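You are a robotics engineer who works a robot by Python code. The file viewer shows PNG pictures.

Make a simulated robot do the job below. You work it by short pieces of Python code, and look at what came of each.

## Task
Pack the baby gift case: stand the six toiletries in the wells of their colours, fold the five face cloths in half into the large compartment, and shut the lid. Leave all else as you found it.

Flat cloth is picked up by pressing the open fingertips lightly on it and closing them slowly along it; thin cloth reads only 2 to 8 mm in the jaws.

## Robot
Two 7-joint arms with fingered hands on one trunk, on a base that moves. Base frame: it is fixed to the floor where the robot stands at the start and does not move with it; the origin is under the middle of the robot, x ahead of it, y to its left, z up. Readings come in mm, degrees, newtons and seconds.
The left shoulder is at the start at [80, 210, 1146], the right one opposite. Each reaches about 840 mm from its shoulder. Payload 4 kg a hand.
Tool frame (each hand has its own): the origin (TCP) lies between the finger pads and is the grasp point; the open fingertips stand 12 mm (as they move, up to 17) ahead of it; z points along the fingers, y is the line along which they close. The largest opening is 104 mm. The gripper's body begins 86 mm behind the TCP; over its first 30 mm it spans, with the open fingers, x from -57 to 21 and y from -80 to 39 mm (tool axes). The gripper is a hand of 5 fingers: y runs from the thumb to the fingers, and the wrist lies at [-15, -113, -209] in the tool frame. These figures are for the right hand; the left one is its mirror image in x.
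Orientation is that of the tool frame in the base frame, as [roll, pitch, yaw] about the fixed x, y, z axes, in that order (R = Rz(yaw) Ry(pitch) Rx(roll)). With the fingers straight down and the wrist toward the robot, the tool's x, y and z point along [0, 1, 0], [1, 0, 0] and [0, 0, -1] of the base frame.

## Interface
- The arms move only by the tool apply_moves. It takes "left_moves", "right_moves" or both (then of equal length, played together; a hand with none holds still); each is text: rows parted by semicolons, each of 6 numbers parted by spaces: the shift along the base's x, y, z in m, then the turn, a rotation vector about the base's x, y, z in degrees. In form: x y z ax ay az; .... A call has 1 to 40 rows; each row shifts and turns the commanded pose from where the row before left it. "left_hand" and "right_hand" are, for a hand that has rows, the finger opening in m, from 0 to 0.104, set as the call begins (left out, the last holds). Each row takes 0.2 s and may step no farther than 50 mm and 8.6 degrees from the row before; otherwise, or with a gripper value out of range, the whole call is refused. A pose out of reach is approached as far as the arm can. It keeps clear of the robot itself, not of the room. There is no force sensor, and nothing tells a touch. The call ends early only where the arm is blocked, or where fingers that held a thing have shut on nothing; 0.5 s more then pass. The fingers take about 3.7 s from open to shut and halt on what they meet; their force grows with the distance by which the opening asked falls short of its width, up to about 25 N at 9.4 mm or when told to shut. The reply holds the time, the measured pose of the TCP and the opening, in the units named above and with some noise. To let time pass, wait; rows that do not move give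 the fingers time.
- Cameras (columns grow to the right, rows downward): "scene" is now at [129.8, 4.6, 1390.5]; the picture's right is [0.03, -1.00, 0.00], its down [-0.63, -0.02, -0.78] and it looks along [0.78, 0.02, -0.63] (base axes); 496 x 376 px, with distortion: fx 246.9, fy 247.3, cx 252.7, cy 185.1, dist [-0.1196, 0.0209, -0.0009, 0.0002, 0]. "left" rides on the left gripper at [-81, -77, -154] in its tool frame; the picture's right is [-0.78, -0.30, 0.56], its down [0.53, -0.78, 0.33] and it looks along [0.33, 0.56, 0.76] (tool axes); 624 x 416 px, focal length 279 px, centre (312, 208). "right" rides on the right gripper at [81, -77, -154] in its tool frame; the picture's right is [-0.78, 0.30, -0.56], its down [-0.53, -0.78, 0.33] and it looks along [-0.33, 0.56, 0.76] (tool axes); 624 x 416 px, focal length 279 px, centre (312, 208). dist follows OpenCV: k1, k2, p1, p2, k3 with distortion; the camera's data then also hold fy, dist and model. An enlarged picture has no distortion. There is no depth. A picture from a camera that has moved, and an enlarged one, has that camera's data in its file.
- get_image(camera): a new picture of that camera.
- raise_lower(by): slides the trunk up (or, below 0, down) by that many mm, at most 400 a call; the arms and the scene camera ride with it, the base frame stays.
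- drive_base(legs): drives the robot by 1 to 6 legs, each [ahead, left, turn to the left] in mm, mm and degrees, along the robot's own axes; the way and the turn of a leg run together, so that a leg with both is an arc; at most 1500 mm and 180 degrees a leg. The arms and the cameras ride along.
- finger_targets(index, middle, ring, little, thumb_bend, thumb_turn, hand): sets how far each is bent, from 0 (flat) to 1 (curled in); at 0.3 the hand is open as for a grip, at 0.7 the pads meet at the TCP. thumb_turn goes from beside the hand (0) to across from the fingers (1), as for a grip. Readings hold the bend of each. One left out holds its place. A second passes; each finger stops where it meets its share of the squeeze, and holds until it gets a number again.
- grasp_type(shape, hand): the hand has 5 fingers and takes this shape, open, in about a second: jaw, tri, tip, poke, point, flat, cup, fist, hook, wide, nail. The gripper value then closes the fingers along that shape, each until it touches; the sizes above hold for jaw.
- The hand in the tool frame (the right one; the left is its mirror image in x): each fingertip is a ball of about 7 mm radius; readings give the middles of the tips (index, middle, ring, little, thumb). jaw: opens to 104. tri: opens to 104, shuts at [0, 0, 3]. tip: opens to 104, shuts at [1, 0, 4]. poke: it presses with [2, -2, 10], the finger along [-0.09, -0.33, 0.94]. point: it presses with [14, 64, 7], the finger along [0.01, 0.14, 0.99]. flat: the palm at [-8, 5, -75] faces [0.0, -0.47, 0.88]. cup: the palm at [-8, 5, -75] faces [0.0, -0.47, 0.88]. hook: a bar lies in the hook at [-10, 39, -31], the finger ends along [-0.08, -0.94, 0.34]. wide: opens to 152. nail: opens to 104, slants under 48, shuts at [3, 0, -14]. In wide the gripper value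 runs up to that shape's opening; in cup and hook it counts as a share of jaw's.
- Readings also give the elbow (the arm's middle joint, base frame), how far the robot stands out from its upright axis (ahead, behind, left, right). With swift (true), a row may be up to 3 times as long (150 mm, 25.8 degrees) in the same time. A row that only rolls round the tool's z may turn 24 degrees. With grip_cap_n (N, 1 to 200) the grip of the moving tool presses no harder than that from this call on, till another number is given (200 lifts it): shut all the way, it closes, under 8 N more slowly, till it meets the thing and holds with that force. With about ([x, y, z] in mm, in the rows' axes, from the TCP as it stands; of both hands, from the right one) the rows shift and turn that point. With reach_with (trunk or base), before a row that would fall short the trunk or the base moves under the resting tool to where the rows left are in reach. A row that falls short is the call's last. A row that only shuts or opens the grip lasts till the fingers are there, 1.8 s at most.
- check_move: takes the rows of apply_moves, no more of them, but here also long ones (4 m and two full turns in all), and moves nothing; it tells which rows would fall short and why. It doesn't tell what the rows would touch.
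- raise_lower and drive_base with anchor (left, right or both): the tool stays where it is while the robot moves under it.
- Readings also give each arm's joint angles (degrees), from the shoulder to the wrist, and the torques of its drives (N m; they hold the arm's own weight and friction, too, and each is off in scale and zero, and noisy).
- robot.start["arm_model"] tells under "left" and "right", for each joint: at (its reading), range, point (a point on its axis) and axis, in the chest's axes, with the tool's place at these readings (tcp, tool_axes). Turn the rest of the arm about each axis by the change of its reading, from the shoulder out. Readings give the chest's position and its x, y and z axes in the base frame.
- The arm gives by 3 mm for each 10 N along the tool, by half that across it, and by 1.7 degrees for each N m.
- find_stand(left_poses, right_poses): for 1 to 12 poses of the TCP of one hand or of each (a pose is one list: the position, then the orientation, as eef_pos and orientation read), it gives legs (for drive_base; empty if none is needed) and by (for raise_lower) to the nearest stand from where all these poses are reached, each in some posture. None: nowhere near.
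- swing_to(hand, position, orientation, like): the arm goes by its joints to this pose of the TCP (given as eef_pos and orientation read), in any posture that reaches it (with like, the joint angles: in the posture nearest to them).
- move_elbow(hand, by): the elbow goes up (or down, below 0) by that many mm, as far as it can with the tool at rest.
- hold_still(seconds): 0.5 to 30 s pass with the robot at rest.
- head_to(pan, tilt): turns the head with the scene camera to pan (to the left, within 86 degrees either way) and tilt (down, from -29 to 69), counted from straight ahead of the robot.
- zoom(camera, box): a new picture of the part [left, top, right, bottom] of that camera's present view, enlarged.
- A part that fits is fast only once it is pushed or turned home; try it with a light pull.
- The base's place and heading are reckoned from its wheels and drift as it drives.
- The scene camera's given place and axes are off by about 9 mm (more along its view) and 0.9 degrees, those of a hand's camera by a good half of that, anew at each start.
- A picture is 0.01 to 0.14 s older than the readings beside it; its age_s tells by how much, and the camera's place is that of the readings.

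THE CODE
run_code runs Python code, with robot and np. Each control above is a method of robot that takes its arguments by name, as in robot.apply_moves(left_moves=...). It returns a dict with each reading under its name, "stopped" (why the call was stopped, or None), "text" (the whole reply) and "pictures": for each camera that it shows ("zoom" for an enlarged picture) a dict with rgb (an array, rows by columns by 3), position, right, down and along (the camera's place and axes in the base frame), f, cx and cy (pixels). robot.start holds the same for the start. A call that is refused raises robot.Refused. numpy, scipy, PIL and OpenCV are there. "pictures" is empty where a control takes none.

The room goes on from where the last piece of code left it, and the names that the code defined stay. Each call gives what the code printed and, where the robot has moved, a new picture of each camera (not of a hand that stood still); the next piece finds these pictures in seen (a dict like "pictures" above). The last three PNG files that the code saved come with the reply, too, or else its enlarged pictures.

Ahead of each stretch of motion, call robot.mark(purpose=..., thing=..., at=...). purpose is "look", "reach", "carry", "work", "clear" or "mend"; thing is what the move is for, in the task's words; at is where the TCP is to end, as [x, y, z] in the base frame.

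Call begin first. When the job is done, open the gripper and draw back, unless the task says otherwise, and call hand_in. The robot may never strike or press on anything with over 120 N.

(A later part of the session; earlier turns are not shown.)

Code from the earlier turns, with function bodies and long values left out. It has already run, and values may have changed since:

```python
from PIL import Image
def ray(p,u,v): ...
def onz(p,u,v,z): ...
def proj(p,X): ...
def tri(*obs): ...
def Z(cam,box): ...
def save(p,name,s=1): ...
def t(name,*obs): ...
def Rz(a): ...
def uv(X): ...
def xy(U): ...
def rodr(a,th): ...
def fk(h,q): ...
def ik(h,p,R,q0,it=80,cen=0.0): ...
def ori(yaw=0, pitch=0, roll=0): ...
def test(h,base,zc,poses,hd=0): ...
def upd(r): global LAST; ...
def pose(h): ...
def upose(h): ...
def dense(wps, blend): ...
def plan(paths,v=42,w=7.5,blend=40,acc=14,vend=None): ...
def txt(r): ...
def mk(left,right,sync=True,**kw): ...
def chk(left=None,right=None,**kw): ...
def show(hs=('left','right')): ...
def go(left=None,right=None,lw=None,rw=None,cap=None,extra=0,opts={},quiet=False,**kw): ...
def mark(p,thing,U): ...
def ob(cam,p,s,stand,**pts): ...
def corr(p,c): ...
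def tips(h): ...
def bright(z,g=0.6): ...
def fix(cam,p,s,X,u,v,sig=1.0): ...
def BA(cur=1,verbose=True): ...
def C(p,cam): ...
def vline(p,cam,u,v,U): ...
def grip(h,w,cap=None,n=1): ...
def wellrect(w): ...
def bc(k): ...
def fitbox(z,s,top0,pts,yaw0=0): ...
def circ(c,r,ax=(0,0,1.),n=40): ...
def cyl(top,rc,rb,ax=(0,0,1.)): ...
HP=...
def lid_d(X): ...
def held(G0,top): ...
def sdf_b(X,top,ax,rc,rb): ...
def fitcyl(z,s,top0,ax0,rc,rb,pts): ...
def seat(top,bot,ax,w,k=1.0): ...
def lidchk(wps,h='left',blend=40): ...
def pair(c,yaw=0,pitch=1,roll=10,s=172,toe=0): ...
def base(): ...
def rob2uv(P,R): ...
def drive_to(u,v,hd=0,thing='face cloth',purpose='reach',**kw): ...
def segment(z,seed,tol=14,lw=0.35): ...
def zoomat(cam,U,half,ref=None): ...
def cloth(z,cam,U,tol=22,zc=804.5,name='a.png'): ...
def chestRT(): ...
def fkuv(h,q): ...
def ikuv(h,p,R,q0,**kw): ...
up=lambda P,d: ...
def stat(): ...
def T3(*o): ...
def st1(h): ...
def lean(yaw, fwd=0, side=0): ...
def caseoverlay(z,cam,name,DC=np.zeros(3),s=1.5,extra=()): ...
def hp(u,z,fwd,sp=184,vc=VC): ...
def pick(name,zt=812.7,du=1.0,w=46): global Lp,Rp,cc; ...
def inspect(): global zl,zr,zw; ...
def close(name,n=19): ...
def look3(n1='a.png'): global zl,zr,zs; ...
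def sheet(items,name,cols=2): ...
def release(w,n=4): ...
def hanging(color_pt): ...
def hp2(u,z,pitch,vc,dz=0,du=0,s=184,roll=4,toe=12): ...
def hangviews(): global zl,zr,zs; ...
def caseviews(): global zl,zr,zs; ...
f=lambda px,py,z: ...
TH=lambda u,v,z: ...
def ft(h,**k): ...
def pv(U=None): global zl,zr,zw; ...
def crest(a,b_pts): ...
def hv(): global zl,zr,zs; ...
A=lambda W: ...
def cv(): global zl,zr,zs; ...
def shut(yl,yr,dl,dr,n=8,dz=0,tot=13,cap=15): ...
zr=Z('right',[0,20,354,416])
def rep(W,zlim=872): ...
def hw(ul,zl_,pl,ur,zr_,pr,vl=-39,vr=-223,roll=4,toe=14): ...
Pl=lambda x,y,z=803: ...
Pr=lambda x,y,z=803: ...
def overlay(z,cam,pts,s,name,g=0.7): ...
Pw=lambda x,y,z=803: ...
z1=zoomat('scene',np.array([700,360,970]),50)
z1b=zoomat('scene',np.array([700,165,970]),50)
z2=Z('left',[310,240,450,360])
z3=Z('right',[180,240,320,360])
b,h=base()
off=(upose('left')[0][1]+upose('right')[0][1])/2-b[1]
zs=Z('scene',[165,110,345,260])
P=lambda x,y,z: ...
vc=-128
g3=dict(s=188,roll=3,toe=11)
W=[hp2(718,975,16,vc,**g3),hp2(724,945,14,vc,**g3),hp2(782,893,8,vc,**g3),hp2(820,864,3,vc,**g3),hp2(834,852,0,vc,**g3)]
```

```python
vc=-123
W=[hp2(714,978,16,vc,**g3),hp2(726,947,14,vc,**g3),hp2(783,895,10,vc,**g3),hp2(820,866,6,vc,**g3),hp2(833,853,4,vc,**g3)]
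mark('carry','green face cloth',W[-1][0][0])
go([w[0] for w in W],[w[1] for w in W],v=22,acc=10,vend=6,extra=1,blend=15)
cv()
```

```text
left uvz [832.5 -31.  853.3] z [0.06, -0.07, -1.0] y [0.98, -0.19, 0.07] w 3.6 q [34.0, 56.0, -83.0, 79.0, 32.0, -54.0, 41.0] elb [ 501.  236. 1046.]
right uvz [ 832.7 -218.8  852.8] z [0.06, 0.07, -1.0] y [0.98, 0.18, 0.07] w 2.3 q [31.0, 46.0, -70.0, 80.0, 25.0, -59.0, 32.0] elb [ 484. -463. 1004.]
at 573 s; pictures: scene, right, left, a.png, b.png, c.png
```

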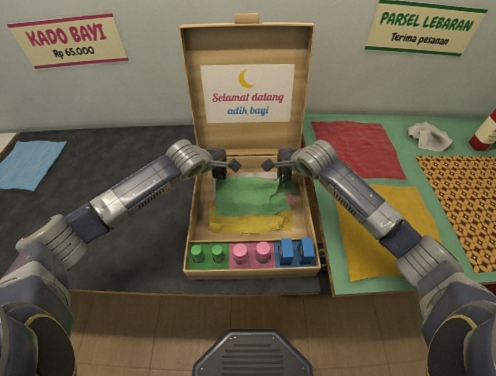

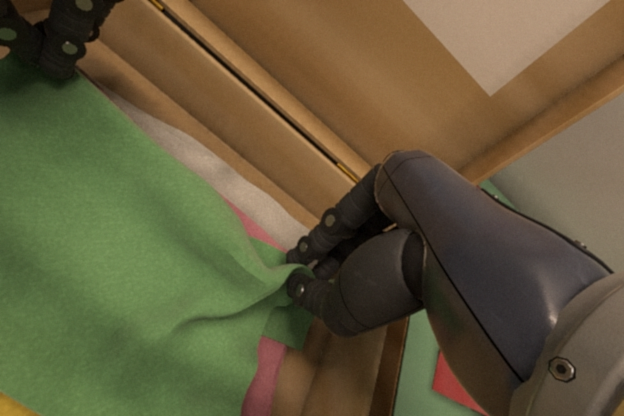

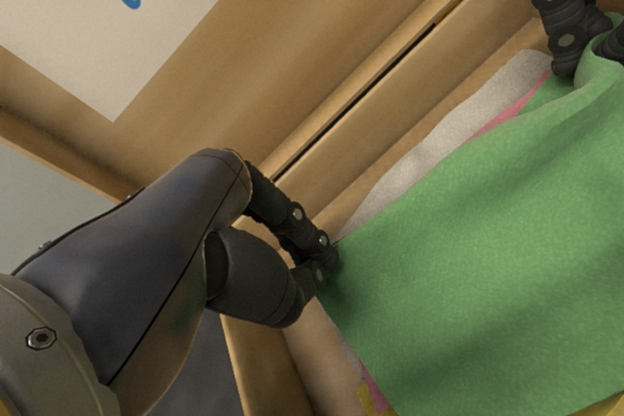

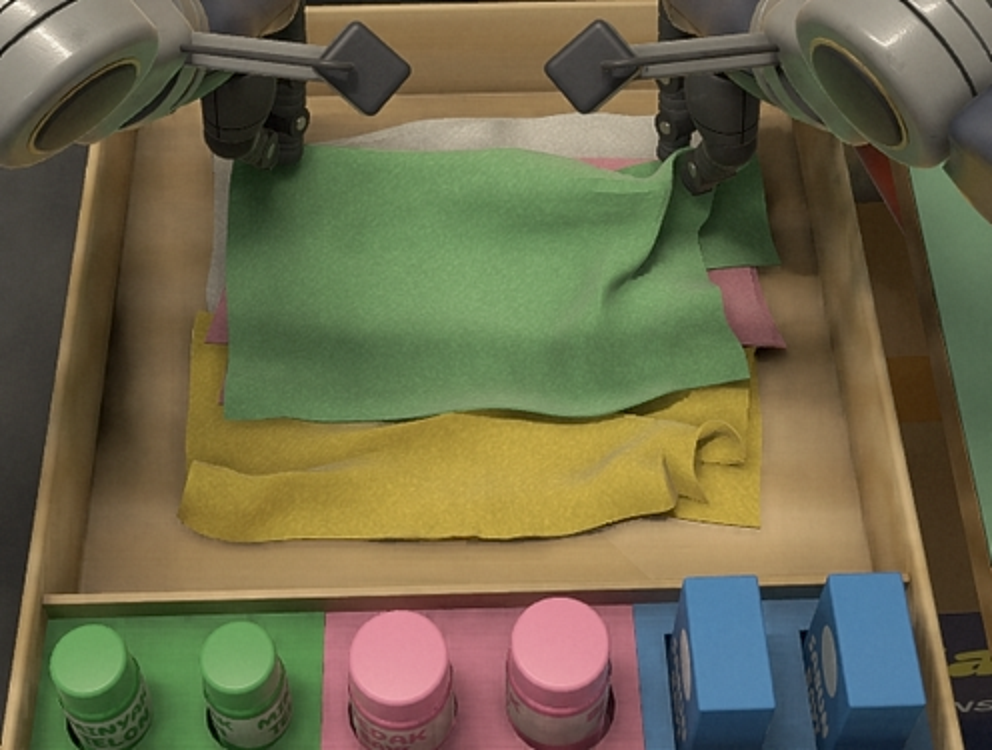

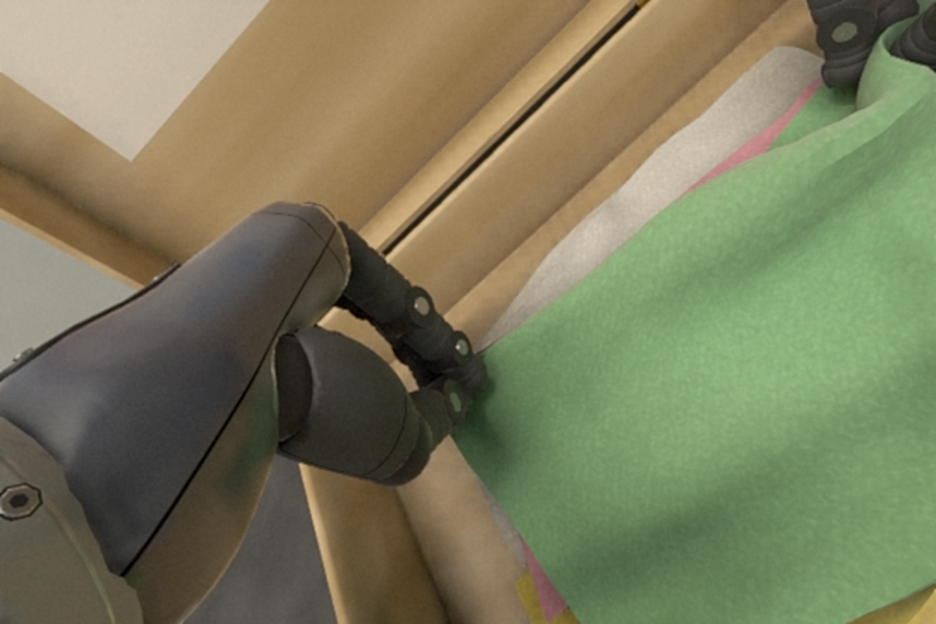

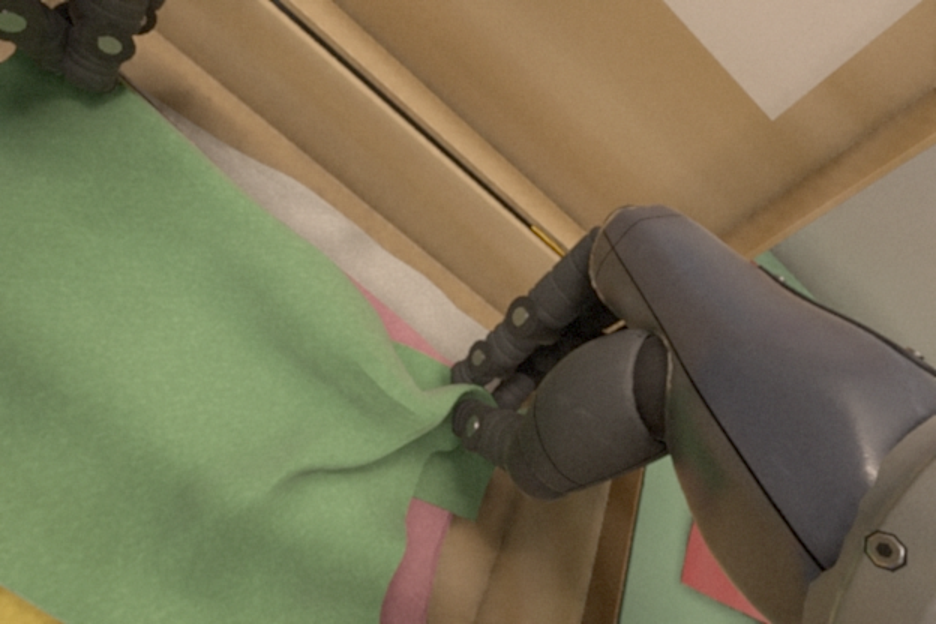

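```python
z1=zoomat('scene',np.array([790,-20,825]),70);z1b=zoomat('scene',np.array([790,-225,825]),70)
a=np.hstack([np.array(Image.fromarray(bright(z,0.6)['rgb']).resize((744,562),Image.BICUBIC)) for z in(z1,z1b)]);save(a,'a.png')
z2=Z('left',[480,10,624,150]);save(bright(z2,0.7),'b.png',1.5)
z3=Z('right',[210,220,390,400]);save(bright(z3,0.6),'c.png',1.5)
print(T3((zs,'scene',2,778,265),(zr,'right',1.5,473,518)),T3((zs,'scene',2,706,268),(zr,'right',1.5,413,497)))
P=lambda x,y,z:uv(onz(C(zs,'scene'),x/2,y/2,z)).round(0)
print(P(224,418,816),P(750,378,818),P(755,150,825))
```

```text
(array([ 801.3, -261. ,  802.1]), [0.1, 0.1]) (array([ 788.9, -225.5,  816.6]), [0.1, 0.1])
[711. -17. 816.] [ 730. -240.  818.] [ 851. -252.  825.]
at 573 s; pictures: a.png, b.png, c.png
```

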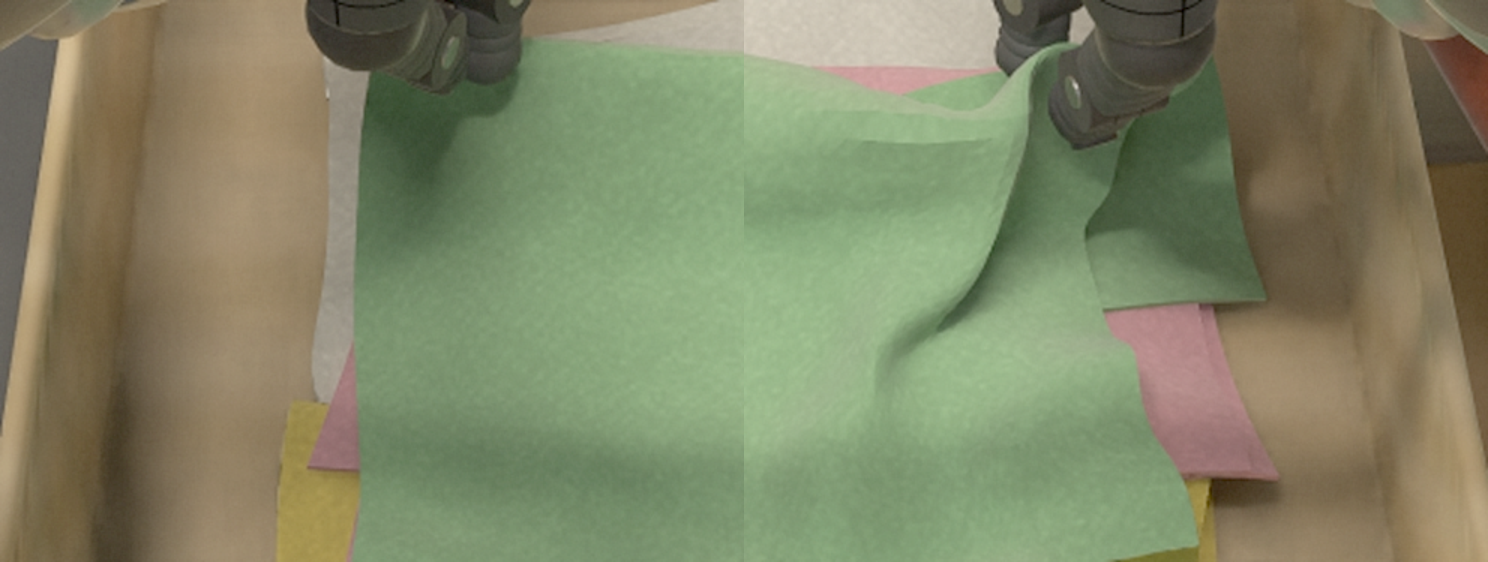

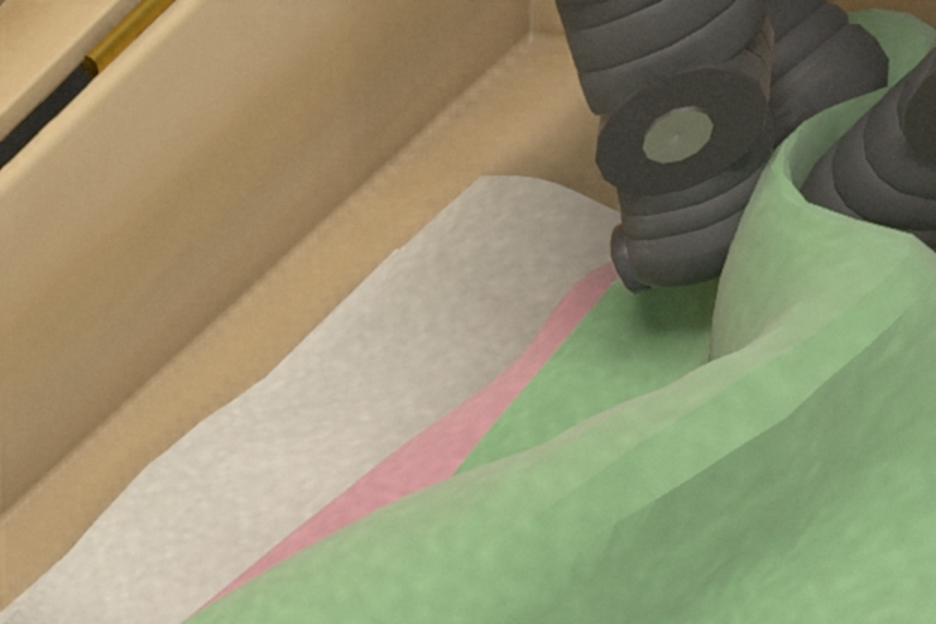

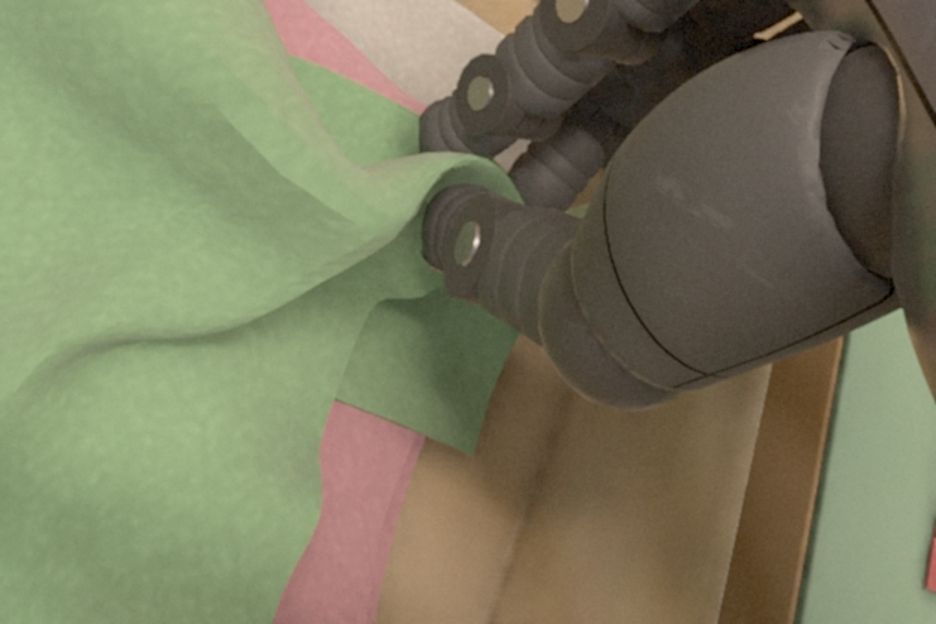

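```python
g4=dict(s=190,roll=3,toe=12)
W=[hp2(800,895,2,vc,**g4),hp2(755,950,-6,vc,**g4),hp2(700,972,-12,vc,**g4)]
rep(W);chk([w[0] for w in W],[w[1] for w in W])
mark('mend','green face cloth',W[-1][0][0])
go([w[0] for w in W],[w[1] for w in W],v=24,acc=10,vend=6,extra=2,blend=25)
zs=zoomat('scene',np.array([715,-123,880]),170);save(bright(zs,0.8),'a.png',2)
zl=Z('left',[290,30,624,416]);zr=Z('right',[0,30,334,416]);save(bright(zl,0.7),'b.png',1.5);save(bright(zr,0.6),'c.png',1.5)
```

```text
left [800. -28. 895.] low v None | right [ 800. -218.  895.] low v None | cams 81.0
left [755. -28. 950.] low v None | right [ 755. -218.  950.] low v None | cams 73.0
left [700. -28. 972.] low v None | right [ 700. -218.  972.] low v None | cams 67.0
7 rows: every row is in reach
left fingertips at the last pose, as now bent (base frame): [[658.0, 224.0, 971.0], [662.0, 242.0, 971.0], [666.0, 262.0, 1036.0], [664.0, 274.0, 1039.0], [654.0, 233.0, 974.0]]
right fingertips at the last pose, as now bent (base frame): [[722.0, 62.0, 971.0], [734.0, 44.0, 971.0], [755.0, 39.0, 1036.0], [762.0, 29.0, 1040.0], [716.0, 47.0, 974.0]]
left uvz [699.8 -28.1 971.9] z [-0.21, -0.0, -0.98] y [0.95, -0.21, -0.21] w 3.4 q [38.0, 68.0, -76.0, 104.0, 55.0, -89.0, 46.0] elb [ 514.  267. 1100.]
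right uvz [ 699.9 -217.9  972. ] z [-0.21, 0.01, -0.98] y [0.95, 0.21, -0.21] w 2.3 q [31.0, 56.0, -63.0, 105.0, 43.0, -100.0, 40.0] elb [ 511. -479. 1040.]
at 577 s; pictures: scene, right, left, a.png, b.png, c.png
```

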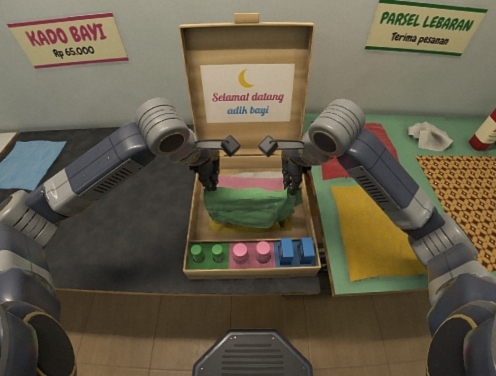

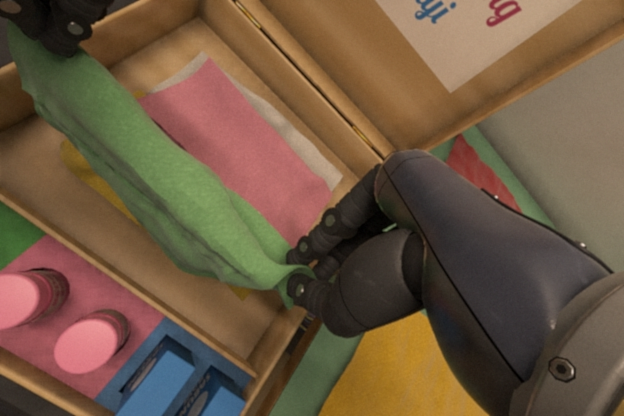

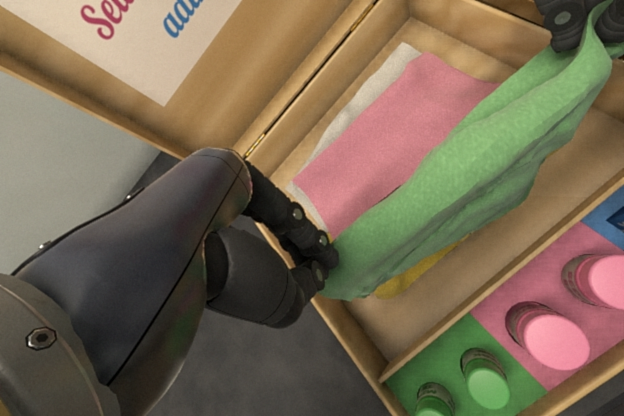

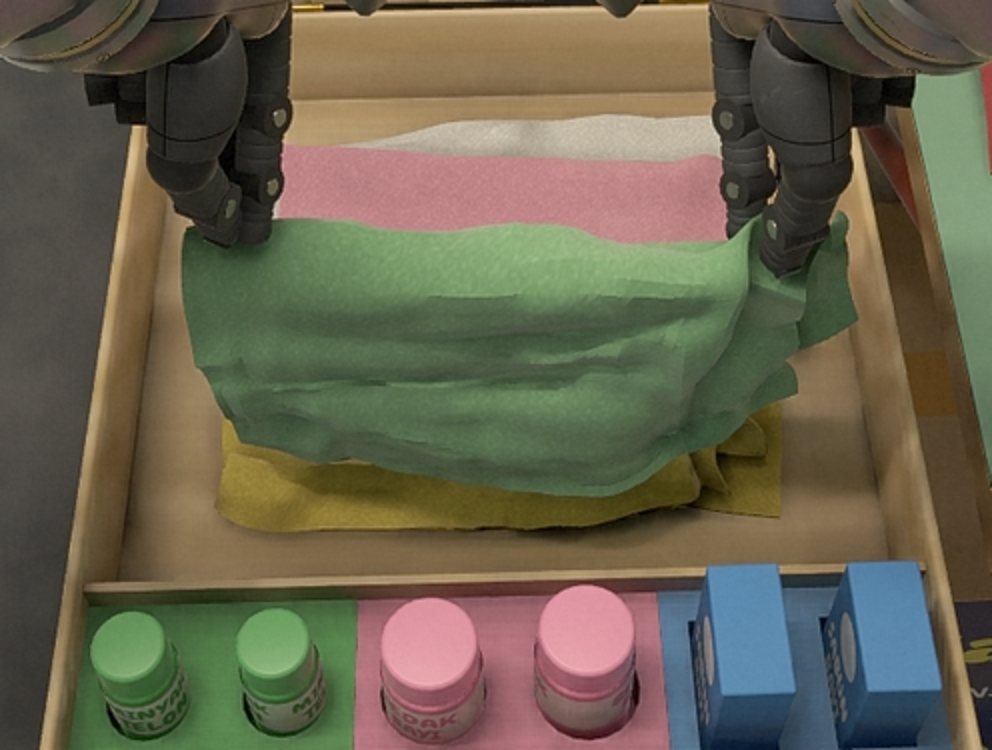

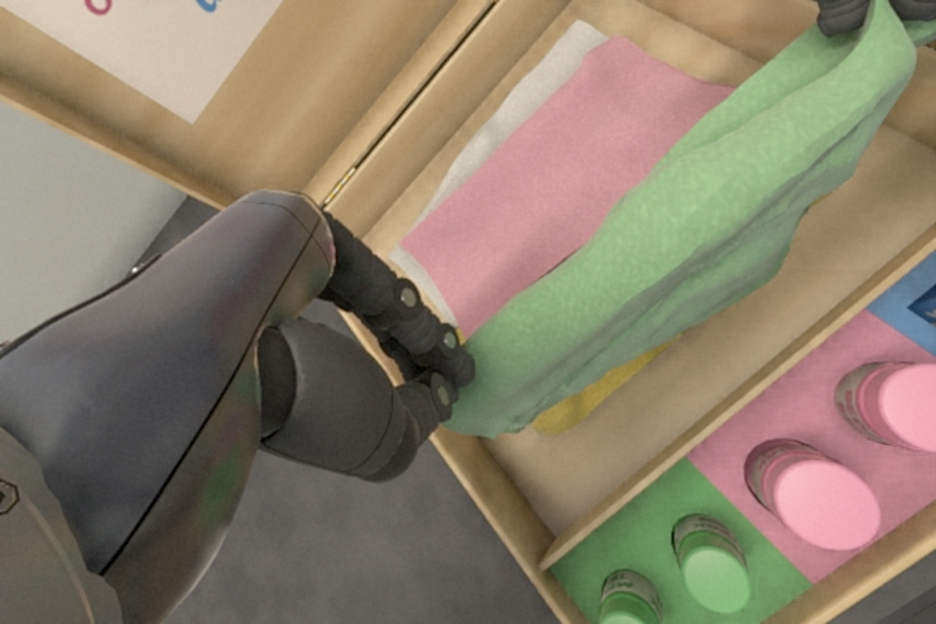

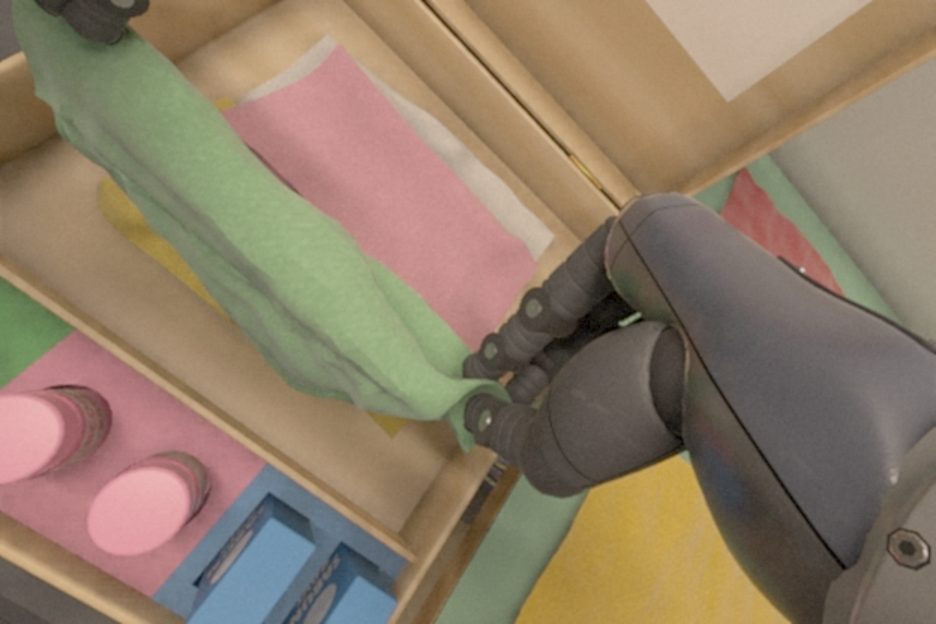

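```python
P=lambda x,y,z:uv(onz(C(zs,'scene'),x/2,y/2,z)).round(0)
for z in(850,856,865):print(z,'far right corner',P(797,392,z),'near corners',P(243,441,z-12),P(745,425,z-5),'near mid',P(600,497,z-12))
print('side kink',[P(857,320,z) for z in(900,915,930)])
Pl=lambda x,y,z:uv(onz(C(zl,'left'),x/1.5,y/1.5,z)).round(0);Pr=lambda x,y,z:uv(onz(C(zr,'right'),x/1.5,y/1.5,z)).round(0)
for z in(856,880,910,940):print(z,Pl(735,90,z),Pl(690,130,z),Pr(380,262,z),Pr(440,315,z))
```

```text
850 far right corner [ 701. -244.  850.] near corners [683. -15. 838.] [ 688. -222.  845.] near mid [ 659. -162.  838.]
856 far right corner [ 697. -243.  856.] near corners [680. -16. 844.] [ 685. -222.  851.] near mid [ 655. -162.  844.]
865 far right corner [ 692. -242.  865.] near corners [675. -18. 853.] [ 680. -220.  860.] near mid [ 651. -162.  853.]
side kink [array([ 704., -262.,  900.]), array([ 694., -258.,  915.]), array([ 684., -254.,  930.])]
856 [ 739. -232.  856.] [ 740. -202.  856.] [ 739. -148.  856.] [ 740. -200.  856.]
880 [ 731. -220.  880.] [ 732. -192.  880.] [ 731. -149.  880.] [ 732. -196.  880.]
910 [ 721. -205.  910.] [ 722. -180.  910.] [ 720. -150.  910.] [ 722. -191.  910.]
940 [ 711. -190.  940.] [ 712. -168.  940.] [ 710. -151.  940.] [ 711. -187.  940.]
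at 577 s; pictures: none, as the robot has not moved
```

```python
W=[hp2(688,945,-13,vc,**g4),hp2(705,929,-13,vc,**g4),hp2(760,923,-12,vc,**g4),hp2(778,910,-9,vc,**g4)]
mark('carry','green face cloth',W[-1][0][0])
go([w[0] for w in W],[w[1] for w in W],v=20,acc=10,vend=8,extra=1,blend=12)
zs=zoomat('scene',np.array([745,-123,850]),170);save(bright(zs,0.8),'a.png',2)
zl=Z('left',[290,30,624,416]);zr=Z('right',[0,30,334,416]);save(bright(zl,0.7),'b.png',1.5);save(bright(zr,0.6),'c.png',1.5)
```

```text
left uvz [778.7 -27.7 909.9] z [-0.17, -0.02, -0.99] y [0.96, -0.22, -0.16] w 3.4 q [33.0, 64.0, -78.0, 86.0, 49.0, -74.0, 37.0] elb [ 519.  247. 1080.]
right uvz [ 778.8 -218.8  910.2] z [-0.17, 0.02, -0.99] y [0.96, 0.22, -0.16] w 2.3 q [29.0, 54.0, -65.0, 87.0, 38.0, -82.0, 31.0] elb [ 511. -467. 1031.]
at 579 s; pictures: scene, right, left, a.png, b.png, c.png
```

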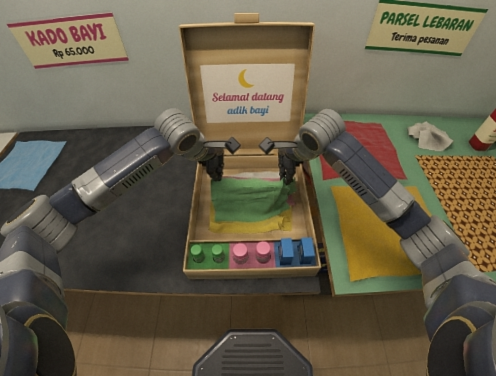

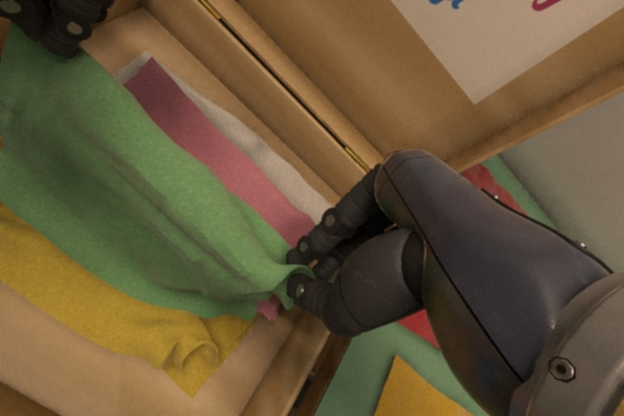

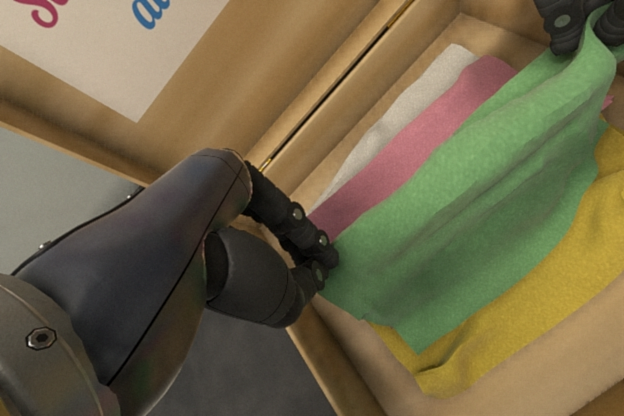

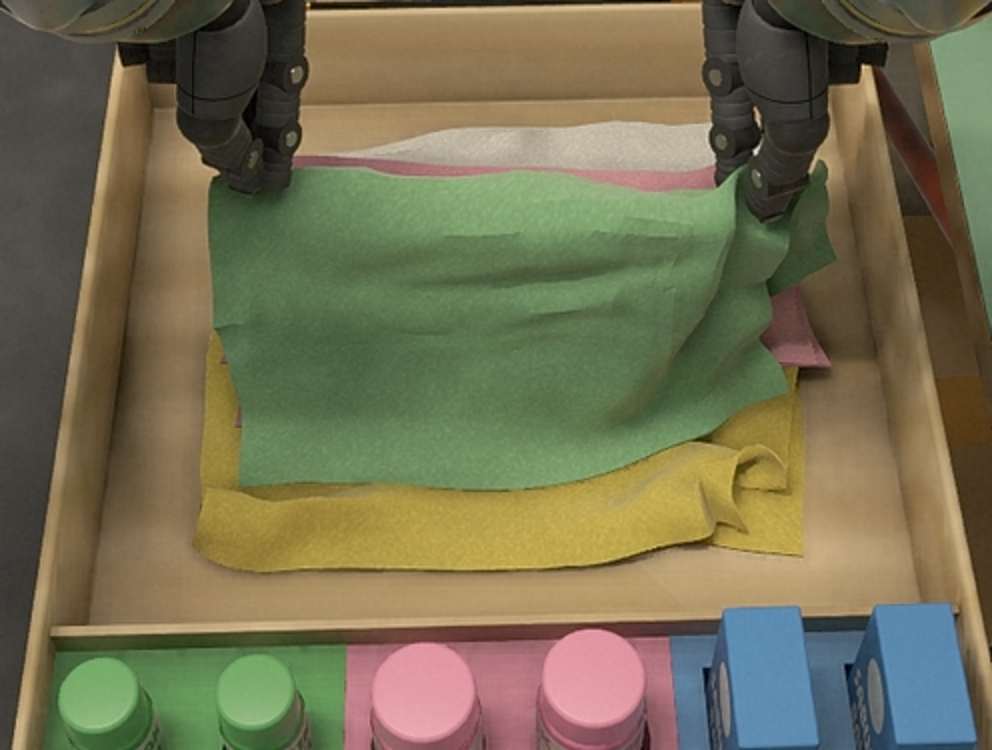

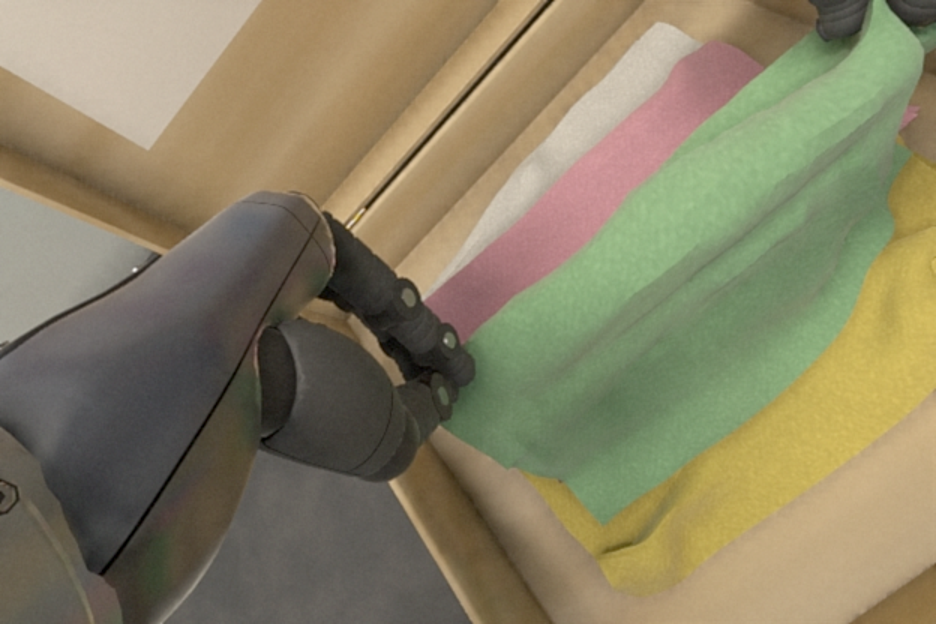

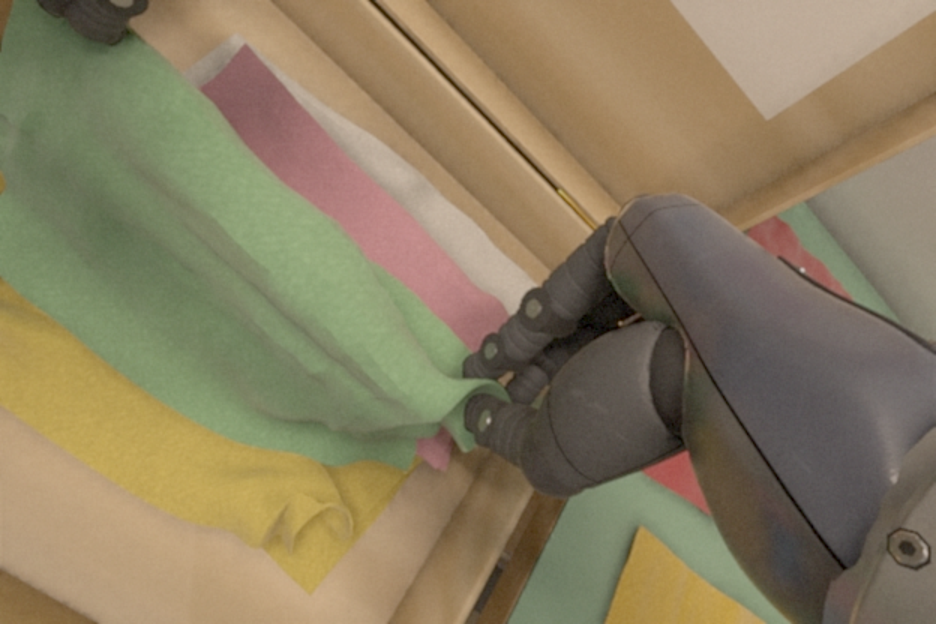

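```python
z1b=zoomat('scene',np.array([765,-235,845]),50);save(bright(z1b,0.6),'a.png',2)
z2=Z('left',[484,20,624,150]);save(bright(z2,0.7),'b.png',1.5)
z3=Z('right',[220,200,380,360]);save(bright(z3,0.6),'c.png',1.5)
```

```text
at 579 s; pictures: a.png, b.png, c.png
```

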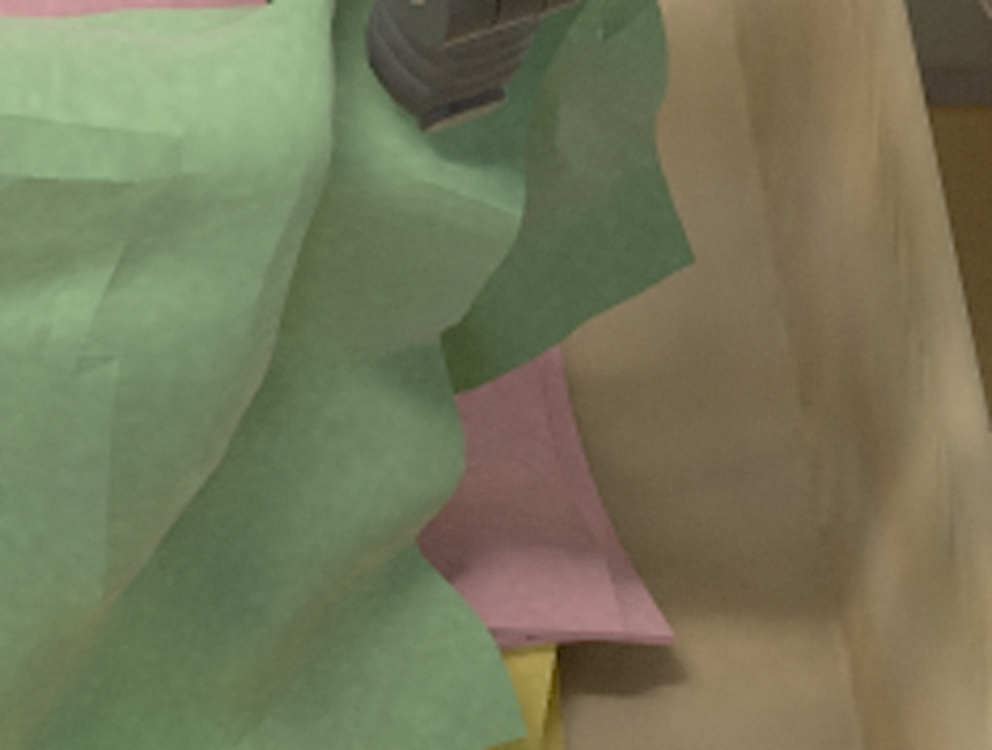

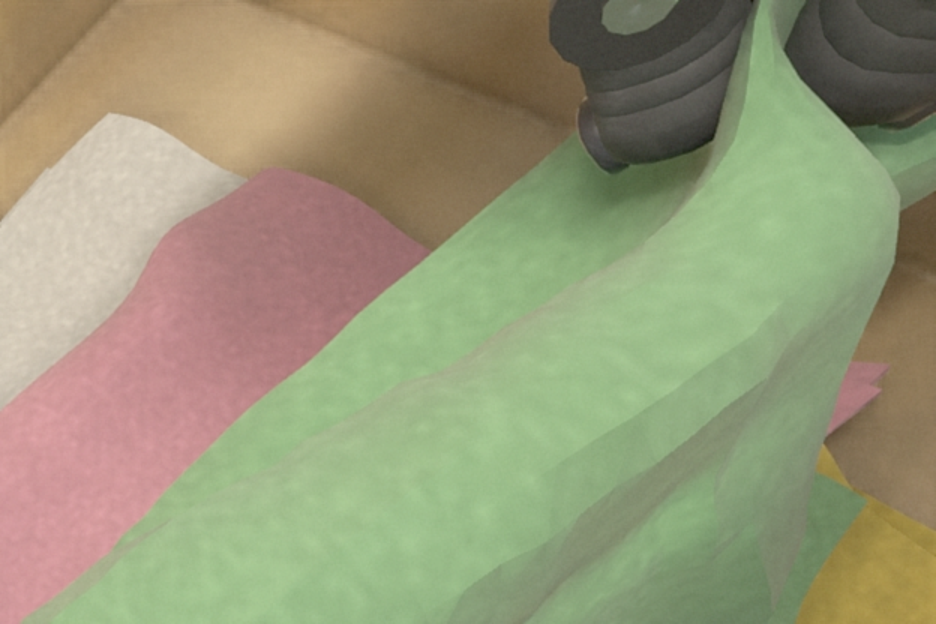

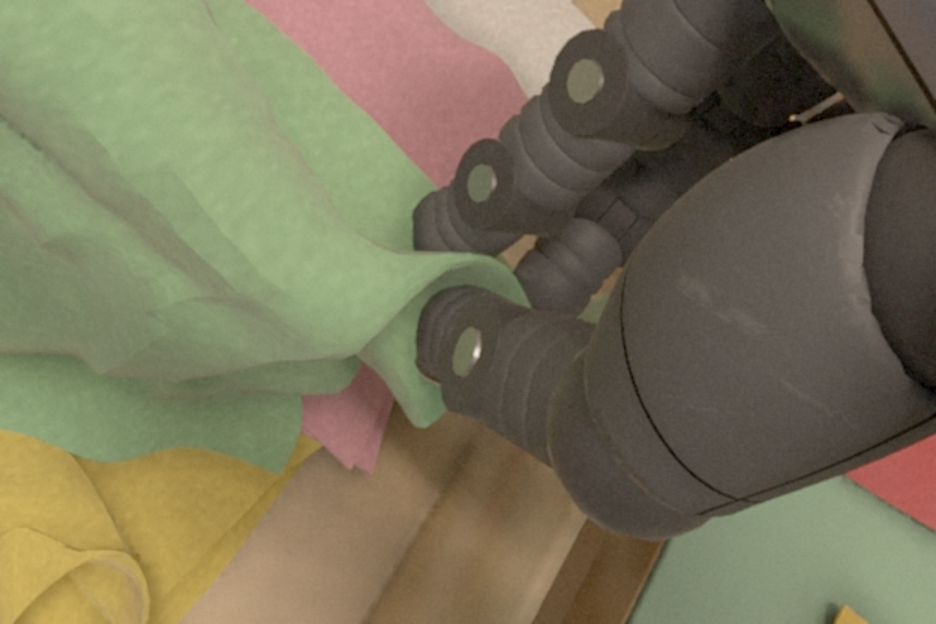

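```python
P=lambda x,y,z:uv(onz(C(z1b,'scene'),x/2,y/2,z)).round(0)
for z in(820,830,840,850,860):print(z,P(693,260,z),P(455,393,z),P(660,110,z+30))
P=lambda x,y,z:uv(onz(C(zs,'scene'),x/2,y/2,z)).round(0)
print('near edge',P(241,484,816),P(500,490,820),P(790,393,814))
print('crest end',[P(822,162,z) for z in(900,915)])
print(uv(tips('right')[[0,1,4]][0]),uv(tips('right')[1]),uv(tips('right')[4]))
```

```text
820 [ 800. -265.  820.] [ 780. -234.  820.] [ 800. -257.  850.]
830 [ 793. -263.  830.] [ 773. -233.  830.] [ 792. -255.  860.]
840 [ 785. -260.  840.] [ 766. -231.  840.] [ 784. -252.  870.]
850 [ 778. -258.  850.] [ 759. -230.  850.] [ 776. -250.  880.]
860 [ 770. -256.  860.] [ 752. -228.  860.] [ 769. -248.  890.]
near edge [691. -19. 816.] [ 687. -121.  820.] [ 736. -240.  814.]
crest end [array([ 788., -247.,  900.]), array([ 776., -244.,  915.])]
[ 772.3 -210.9  909.5] [ 777.5 -231.6  909. ] [ 760.4 -221.5  910.7]
at 579 s; pictures: none, as the robot has not moved
```

```python
k=dict(roll=3,toe=12)
W=[hw(764,913,-12,738,903,-14,vl=-30,vr=-217,**k),hw(764,910,-12,737,891,-14,vl=-30,vr=-217,**k),hw(795,890,-6,778,882,-10,vl=-29,vr=-218,**k),hw(825,866,0,812,860,-4,vl=-28,vr=-219,**k),hw(838,849,5,826,845,0,vl=-28,vr=-219,**k)]
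rep(W);lidchk([w[0] for w in W],'left');lidchk([w[1] for w in W],'right')
mark('carry','green face cloth',W[-1][0][0])
go([w[0] for w in W],[w[1] for w in W],v=18,acc=8,vend=6,extra=1,blend=[5,4,12,12])
cv()
```

```text
left [764. -30. 913.] low v None | right [ 738. -217.  903.] low v None | cams 66.0
left [764. -30. 910.] low v None | right [ 737. -217.  891.] low v None | cams 68.0
left [795. -29. 890.] low v None | right [ 778. -218.  882.] low v (-218.0, -200.0) | cams 71.0
left [825. -28. 866.] low v (-46.0, -19.0) | right [ 812. -219.  860.] low v (-228.0, -201.0) | cams 79.0
left [838. -28. 849.] low v (-46.0, 2.0) | right [ 826. -219.  845.] low v (-266.0, -201.0) | cams 83.0
lid clearance 20 at [838. -28. 849.]
lid clearance 27 at [ 826. -219.  845.]
left uvz [837.9 -27.9 848.7] z [0.08, -0.06, -0.99] y [0.98, -0.2, 0.09] w 3.4 q [34.0, 55.0, -83.0, 78.0, 32.0, -52.0, 39.0] elb [ 498.  234. 1042.]
right uvz [ 825.2 -218.4  844.6] z [-0.01, 0.05, -1.0] y [0.98, 0.21, -0.0] w 2.3 q [29.0, 47.0, -69.0, 78.0, 29.0, -62.0, 30.0] elb [ 490. -459. 1007.]
at 582 s; pictures: scene, right, left, a.png, b.png, c.png
```

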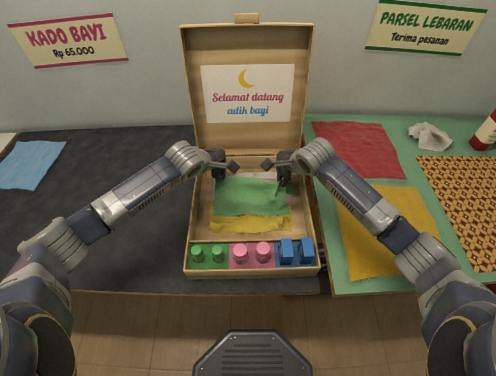

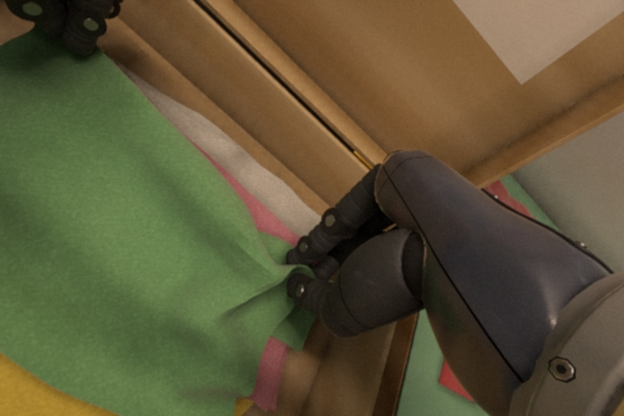

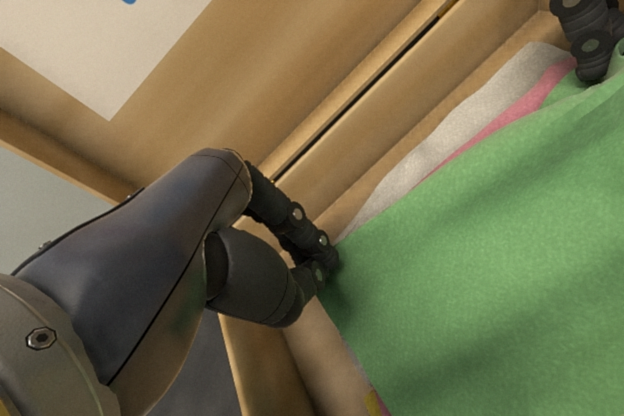

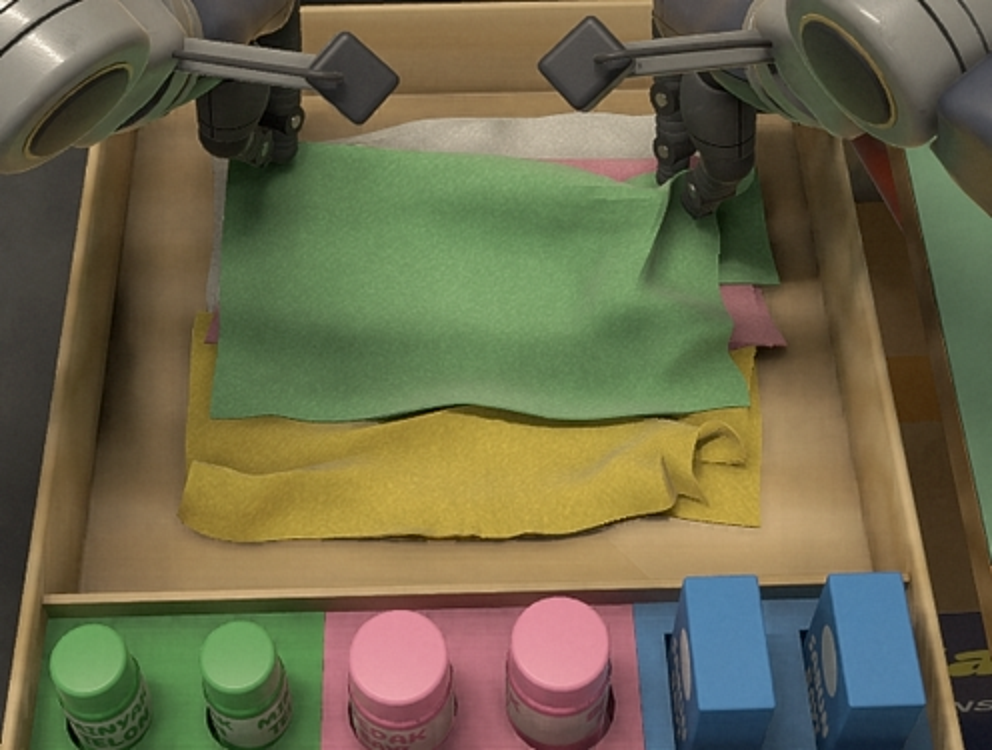

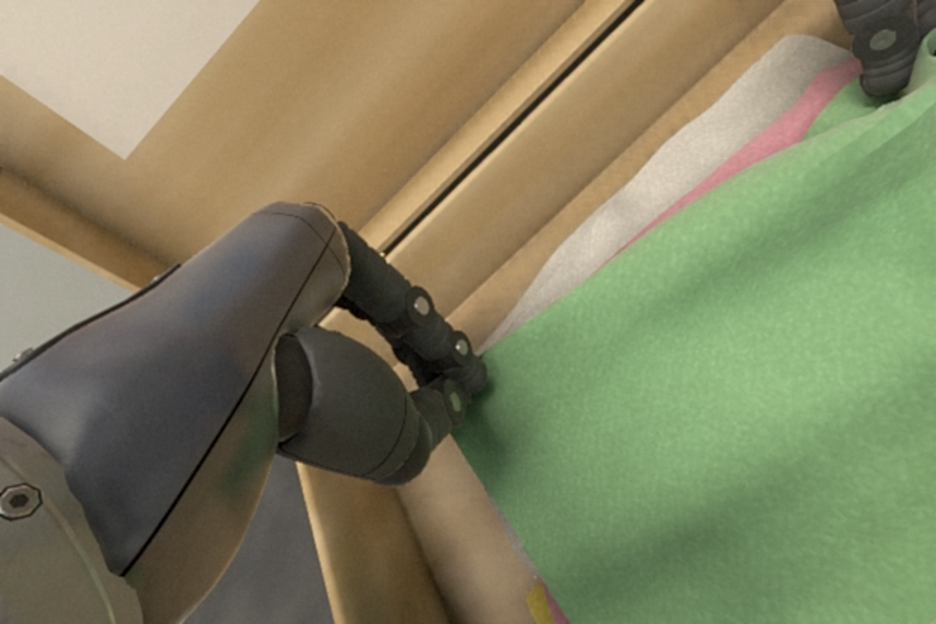

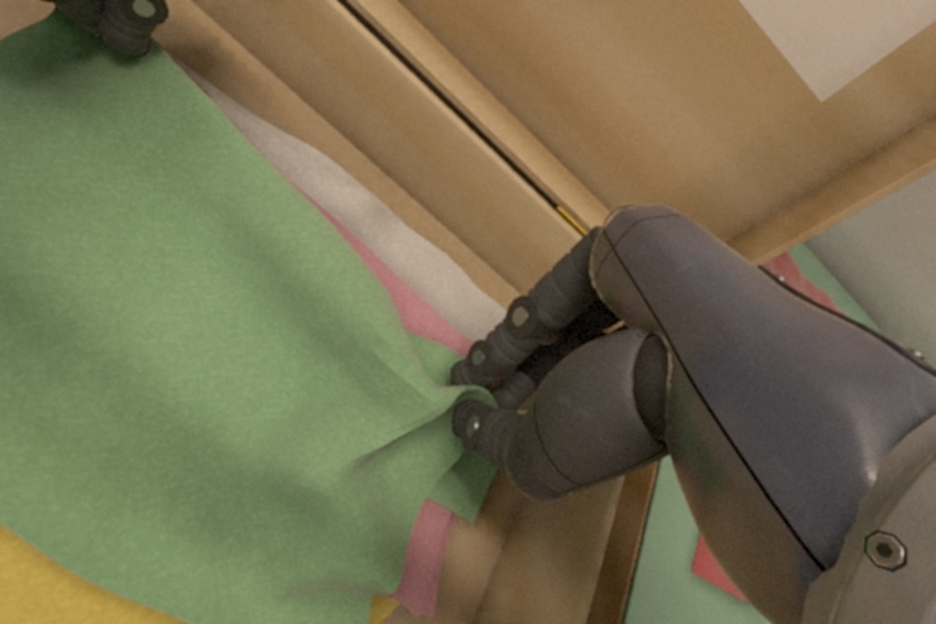

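```python
W=[hp2(800,895,4,vc,**g4),hp2(755,955,10,vc,**g4),hp2(735,1030,14,vc,**g4)]
mark('mend','green face cloth',W[-1][0][0])
go([w[0] for w in W],[w[1] for w in W],v=32,acc=10,blend=25,quiet=True)
drive_to(226,255,0,'green face cloth','mend')
show();hv()
```

```text
base (array([226. , 259.5,   0. ]), 0.1999999999999993) None
left uvz [ 732.8  357.  1030.4] z [0.22, -0.1, -0.97] y [0.95, -0.2, 0.24] w 3.4 q [44.0, 64.0, -75.0, 117.0, 34.0, -78.0, 50.0] elb [ 482.  671. 1080.]
right uvz [ 731.8  166.9 1029.8] z [0.22, 0.1, -0.97] y [0.95, 0.18, 0.24] w 2.3 q [38.0, 51.0, -64.0, 118.0, 26.0, -86.0, 40.0] elb [ 476. -104. 1020.]
at 588 s; pictures: scene, right, left, a.png, b.png, c.png
```

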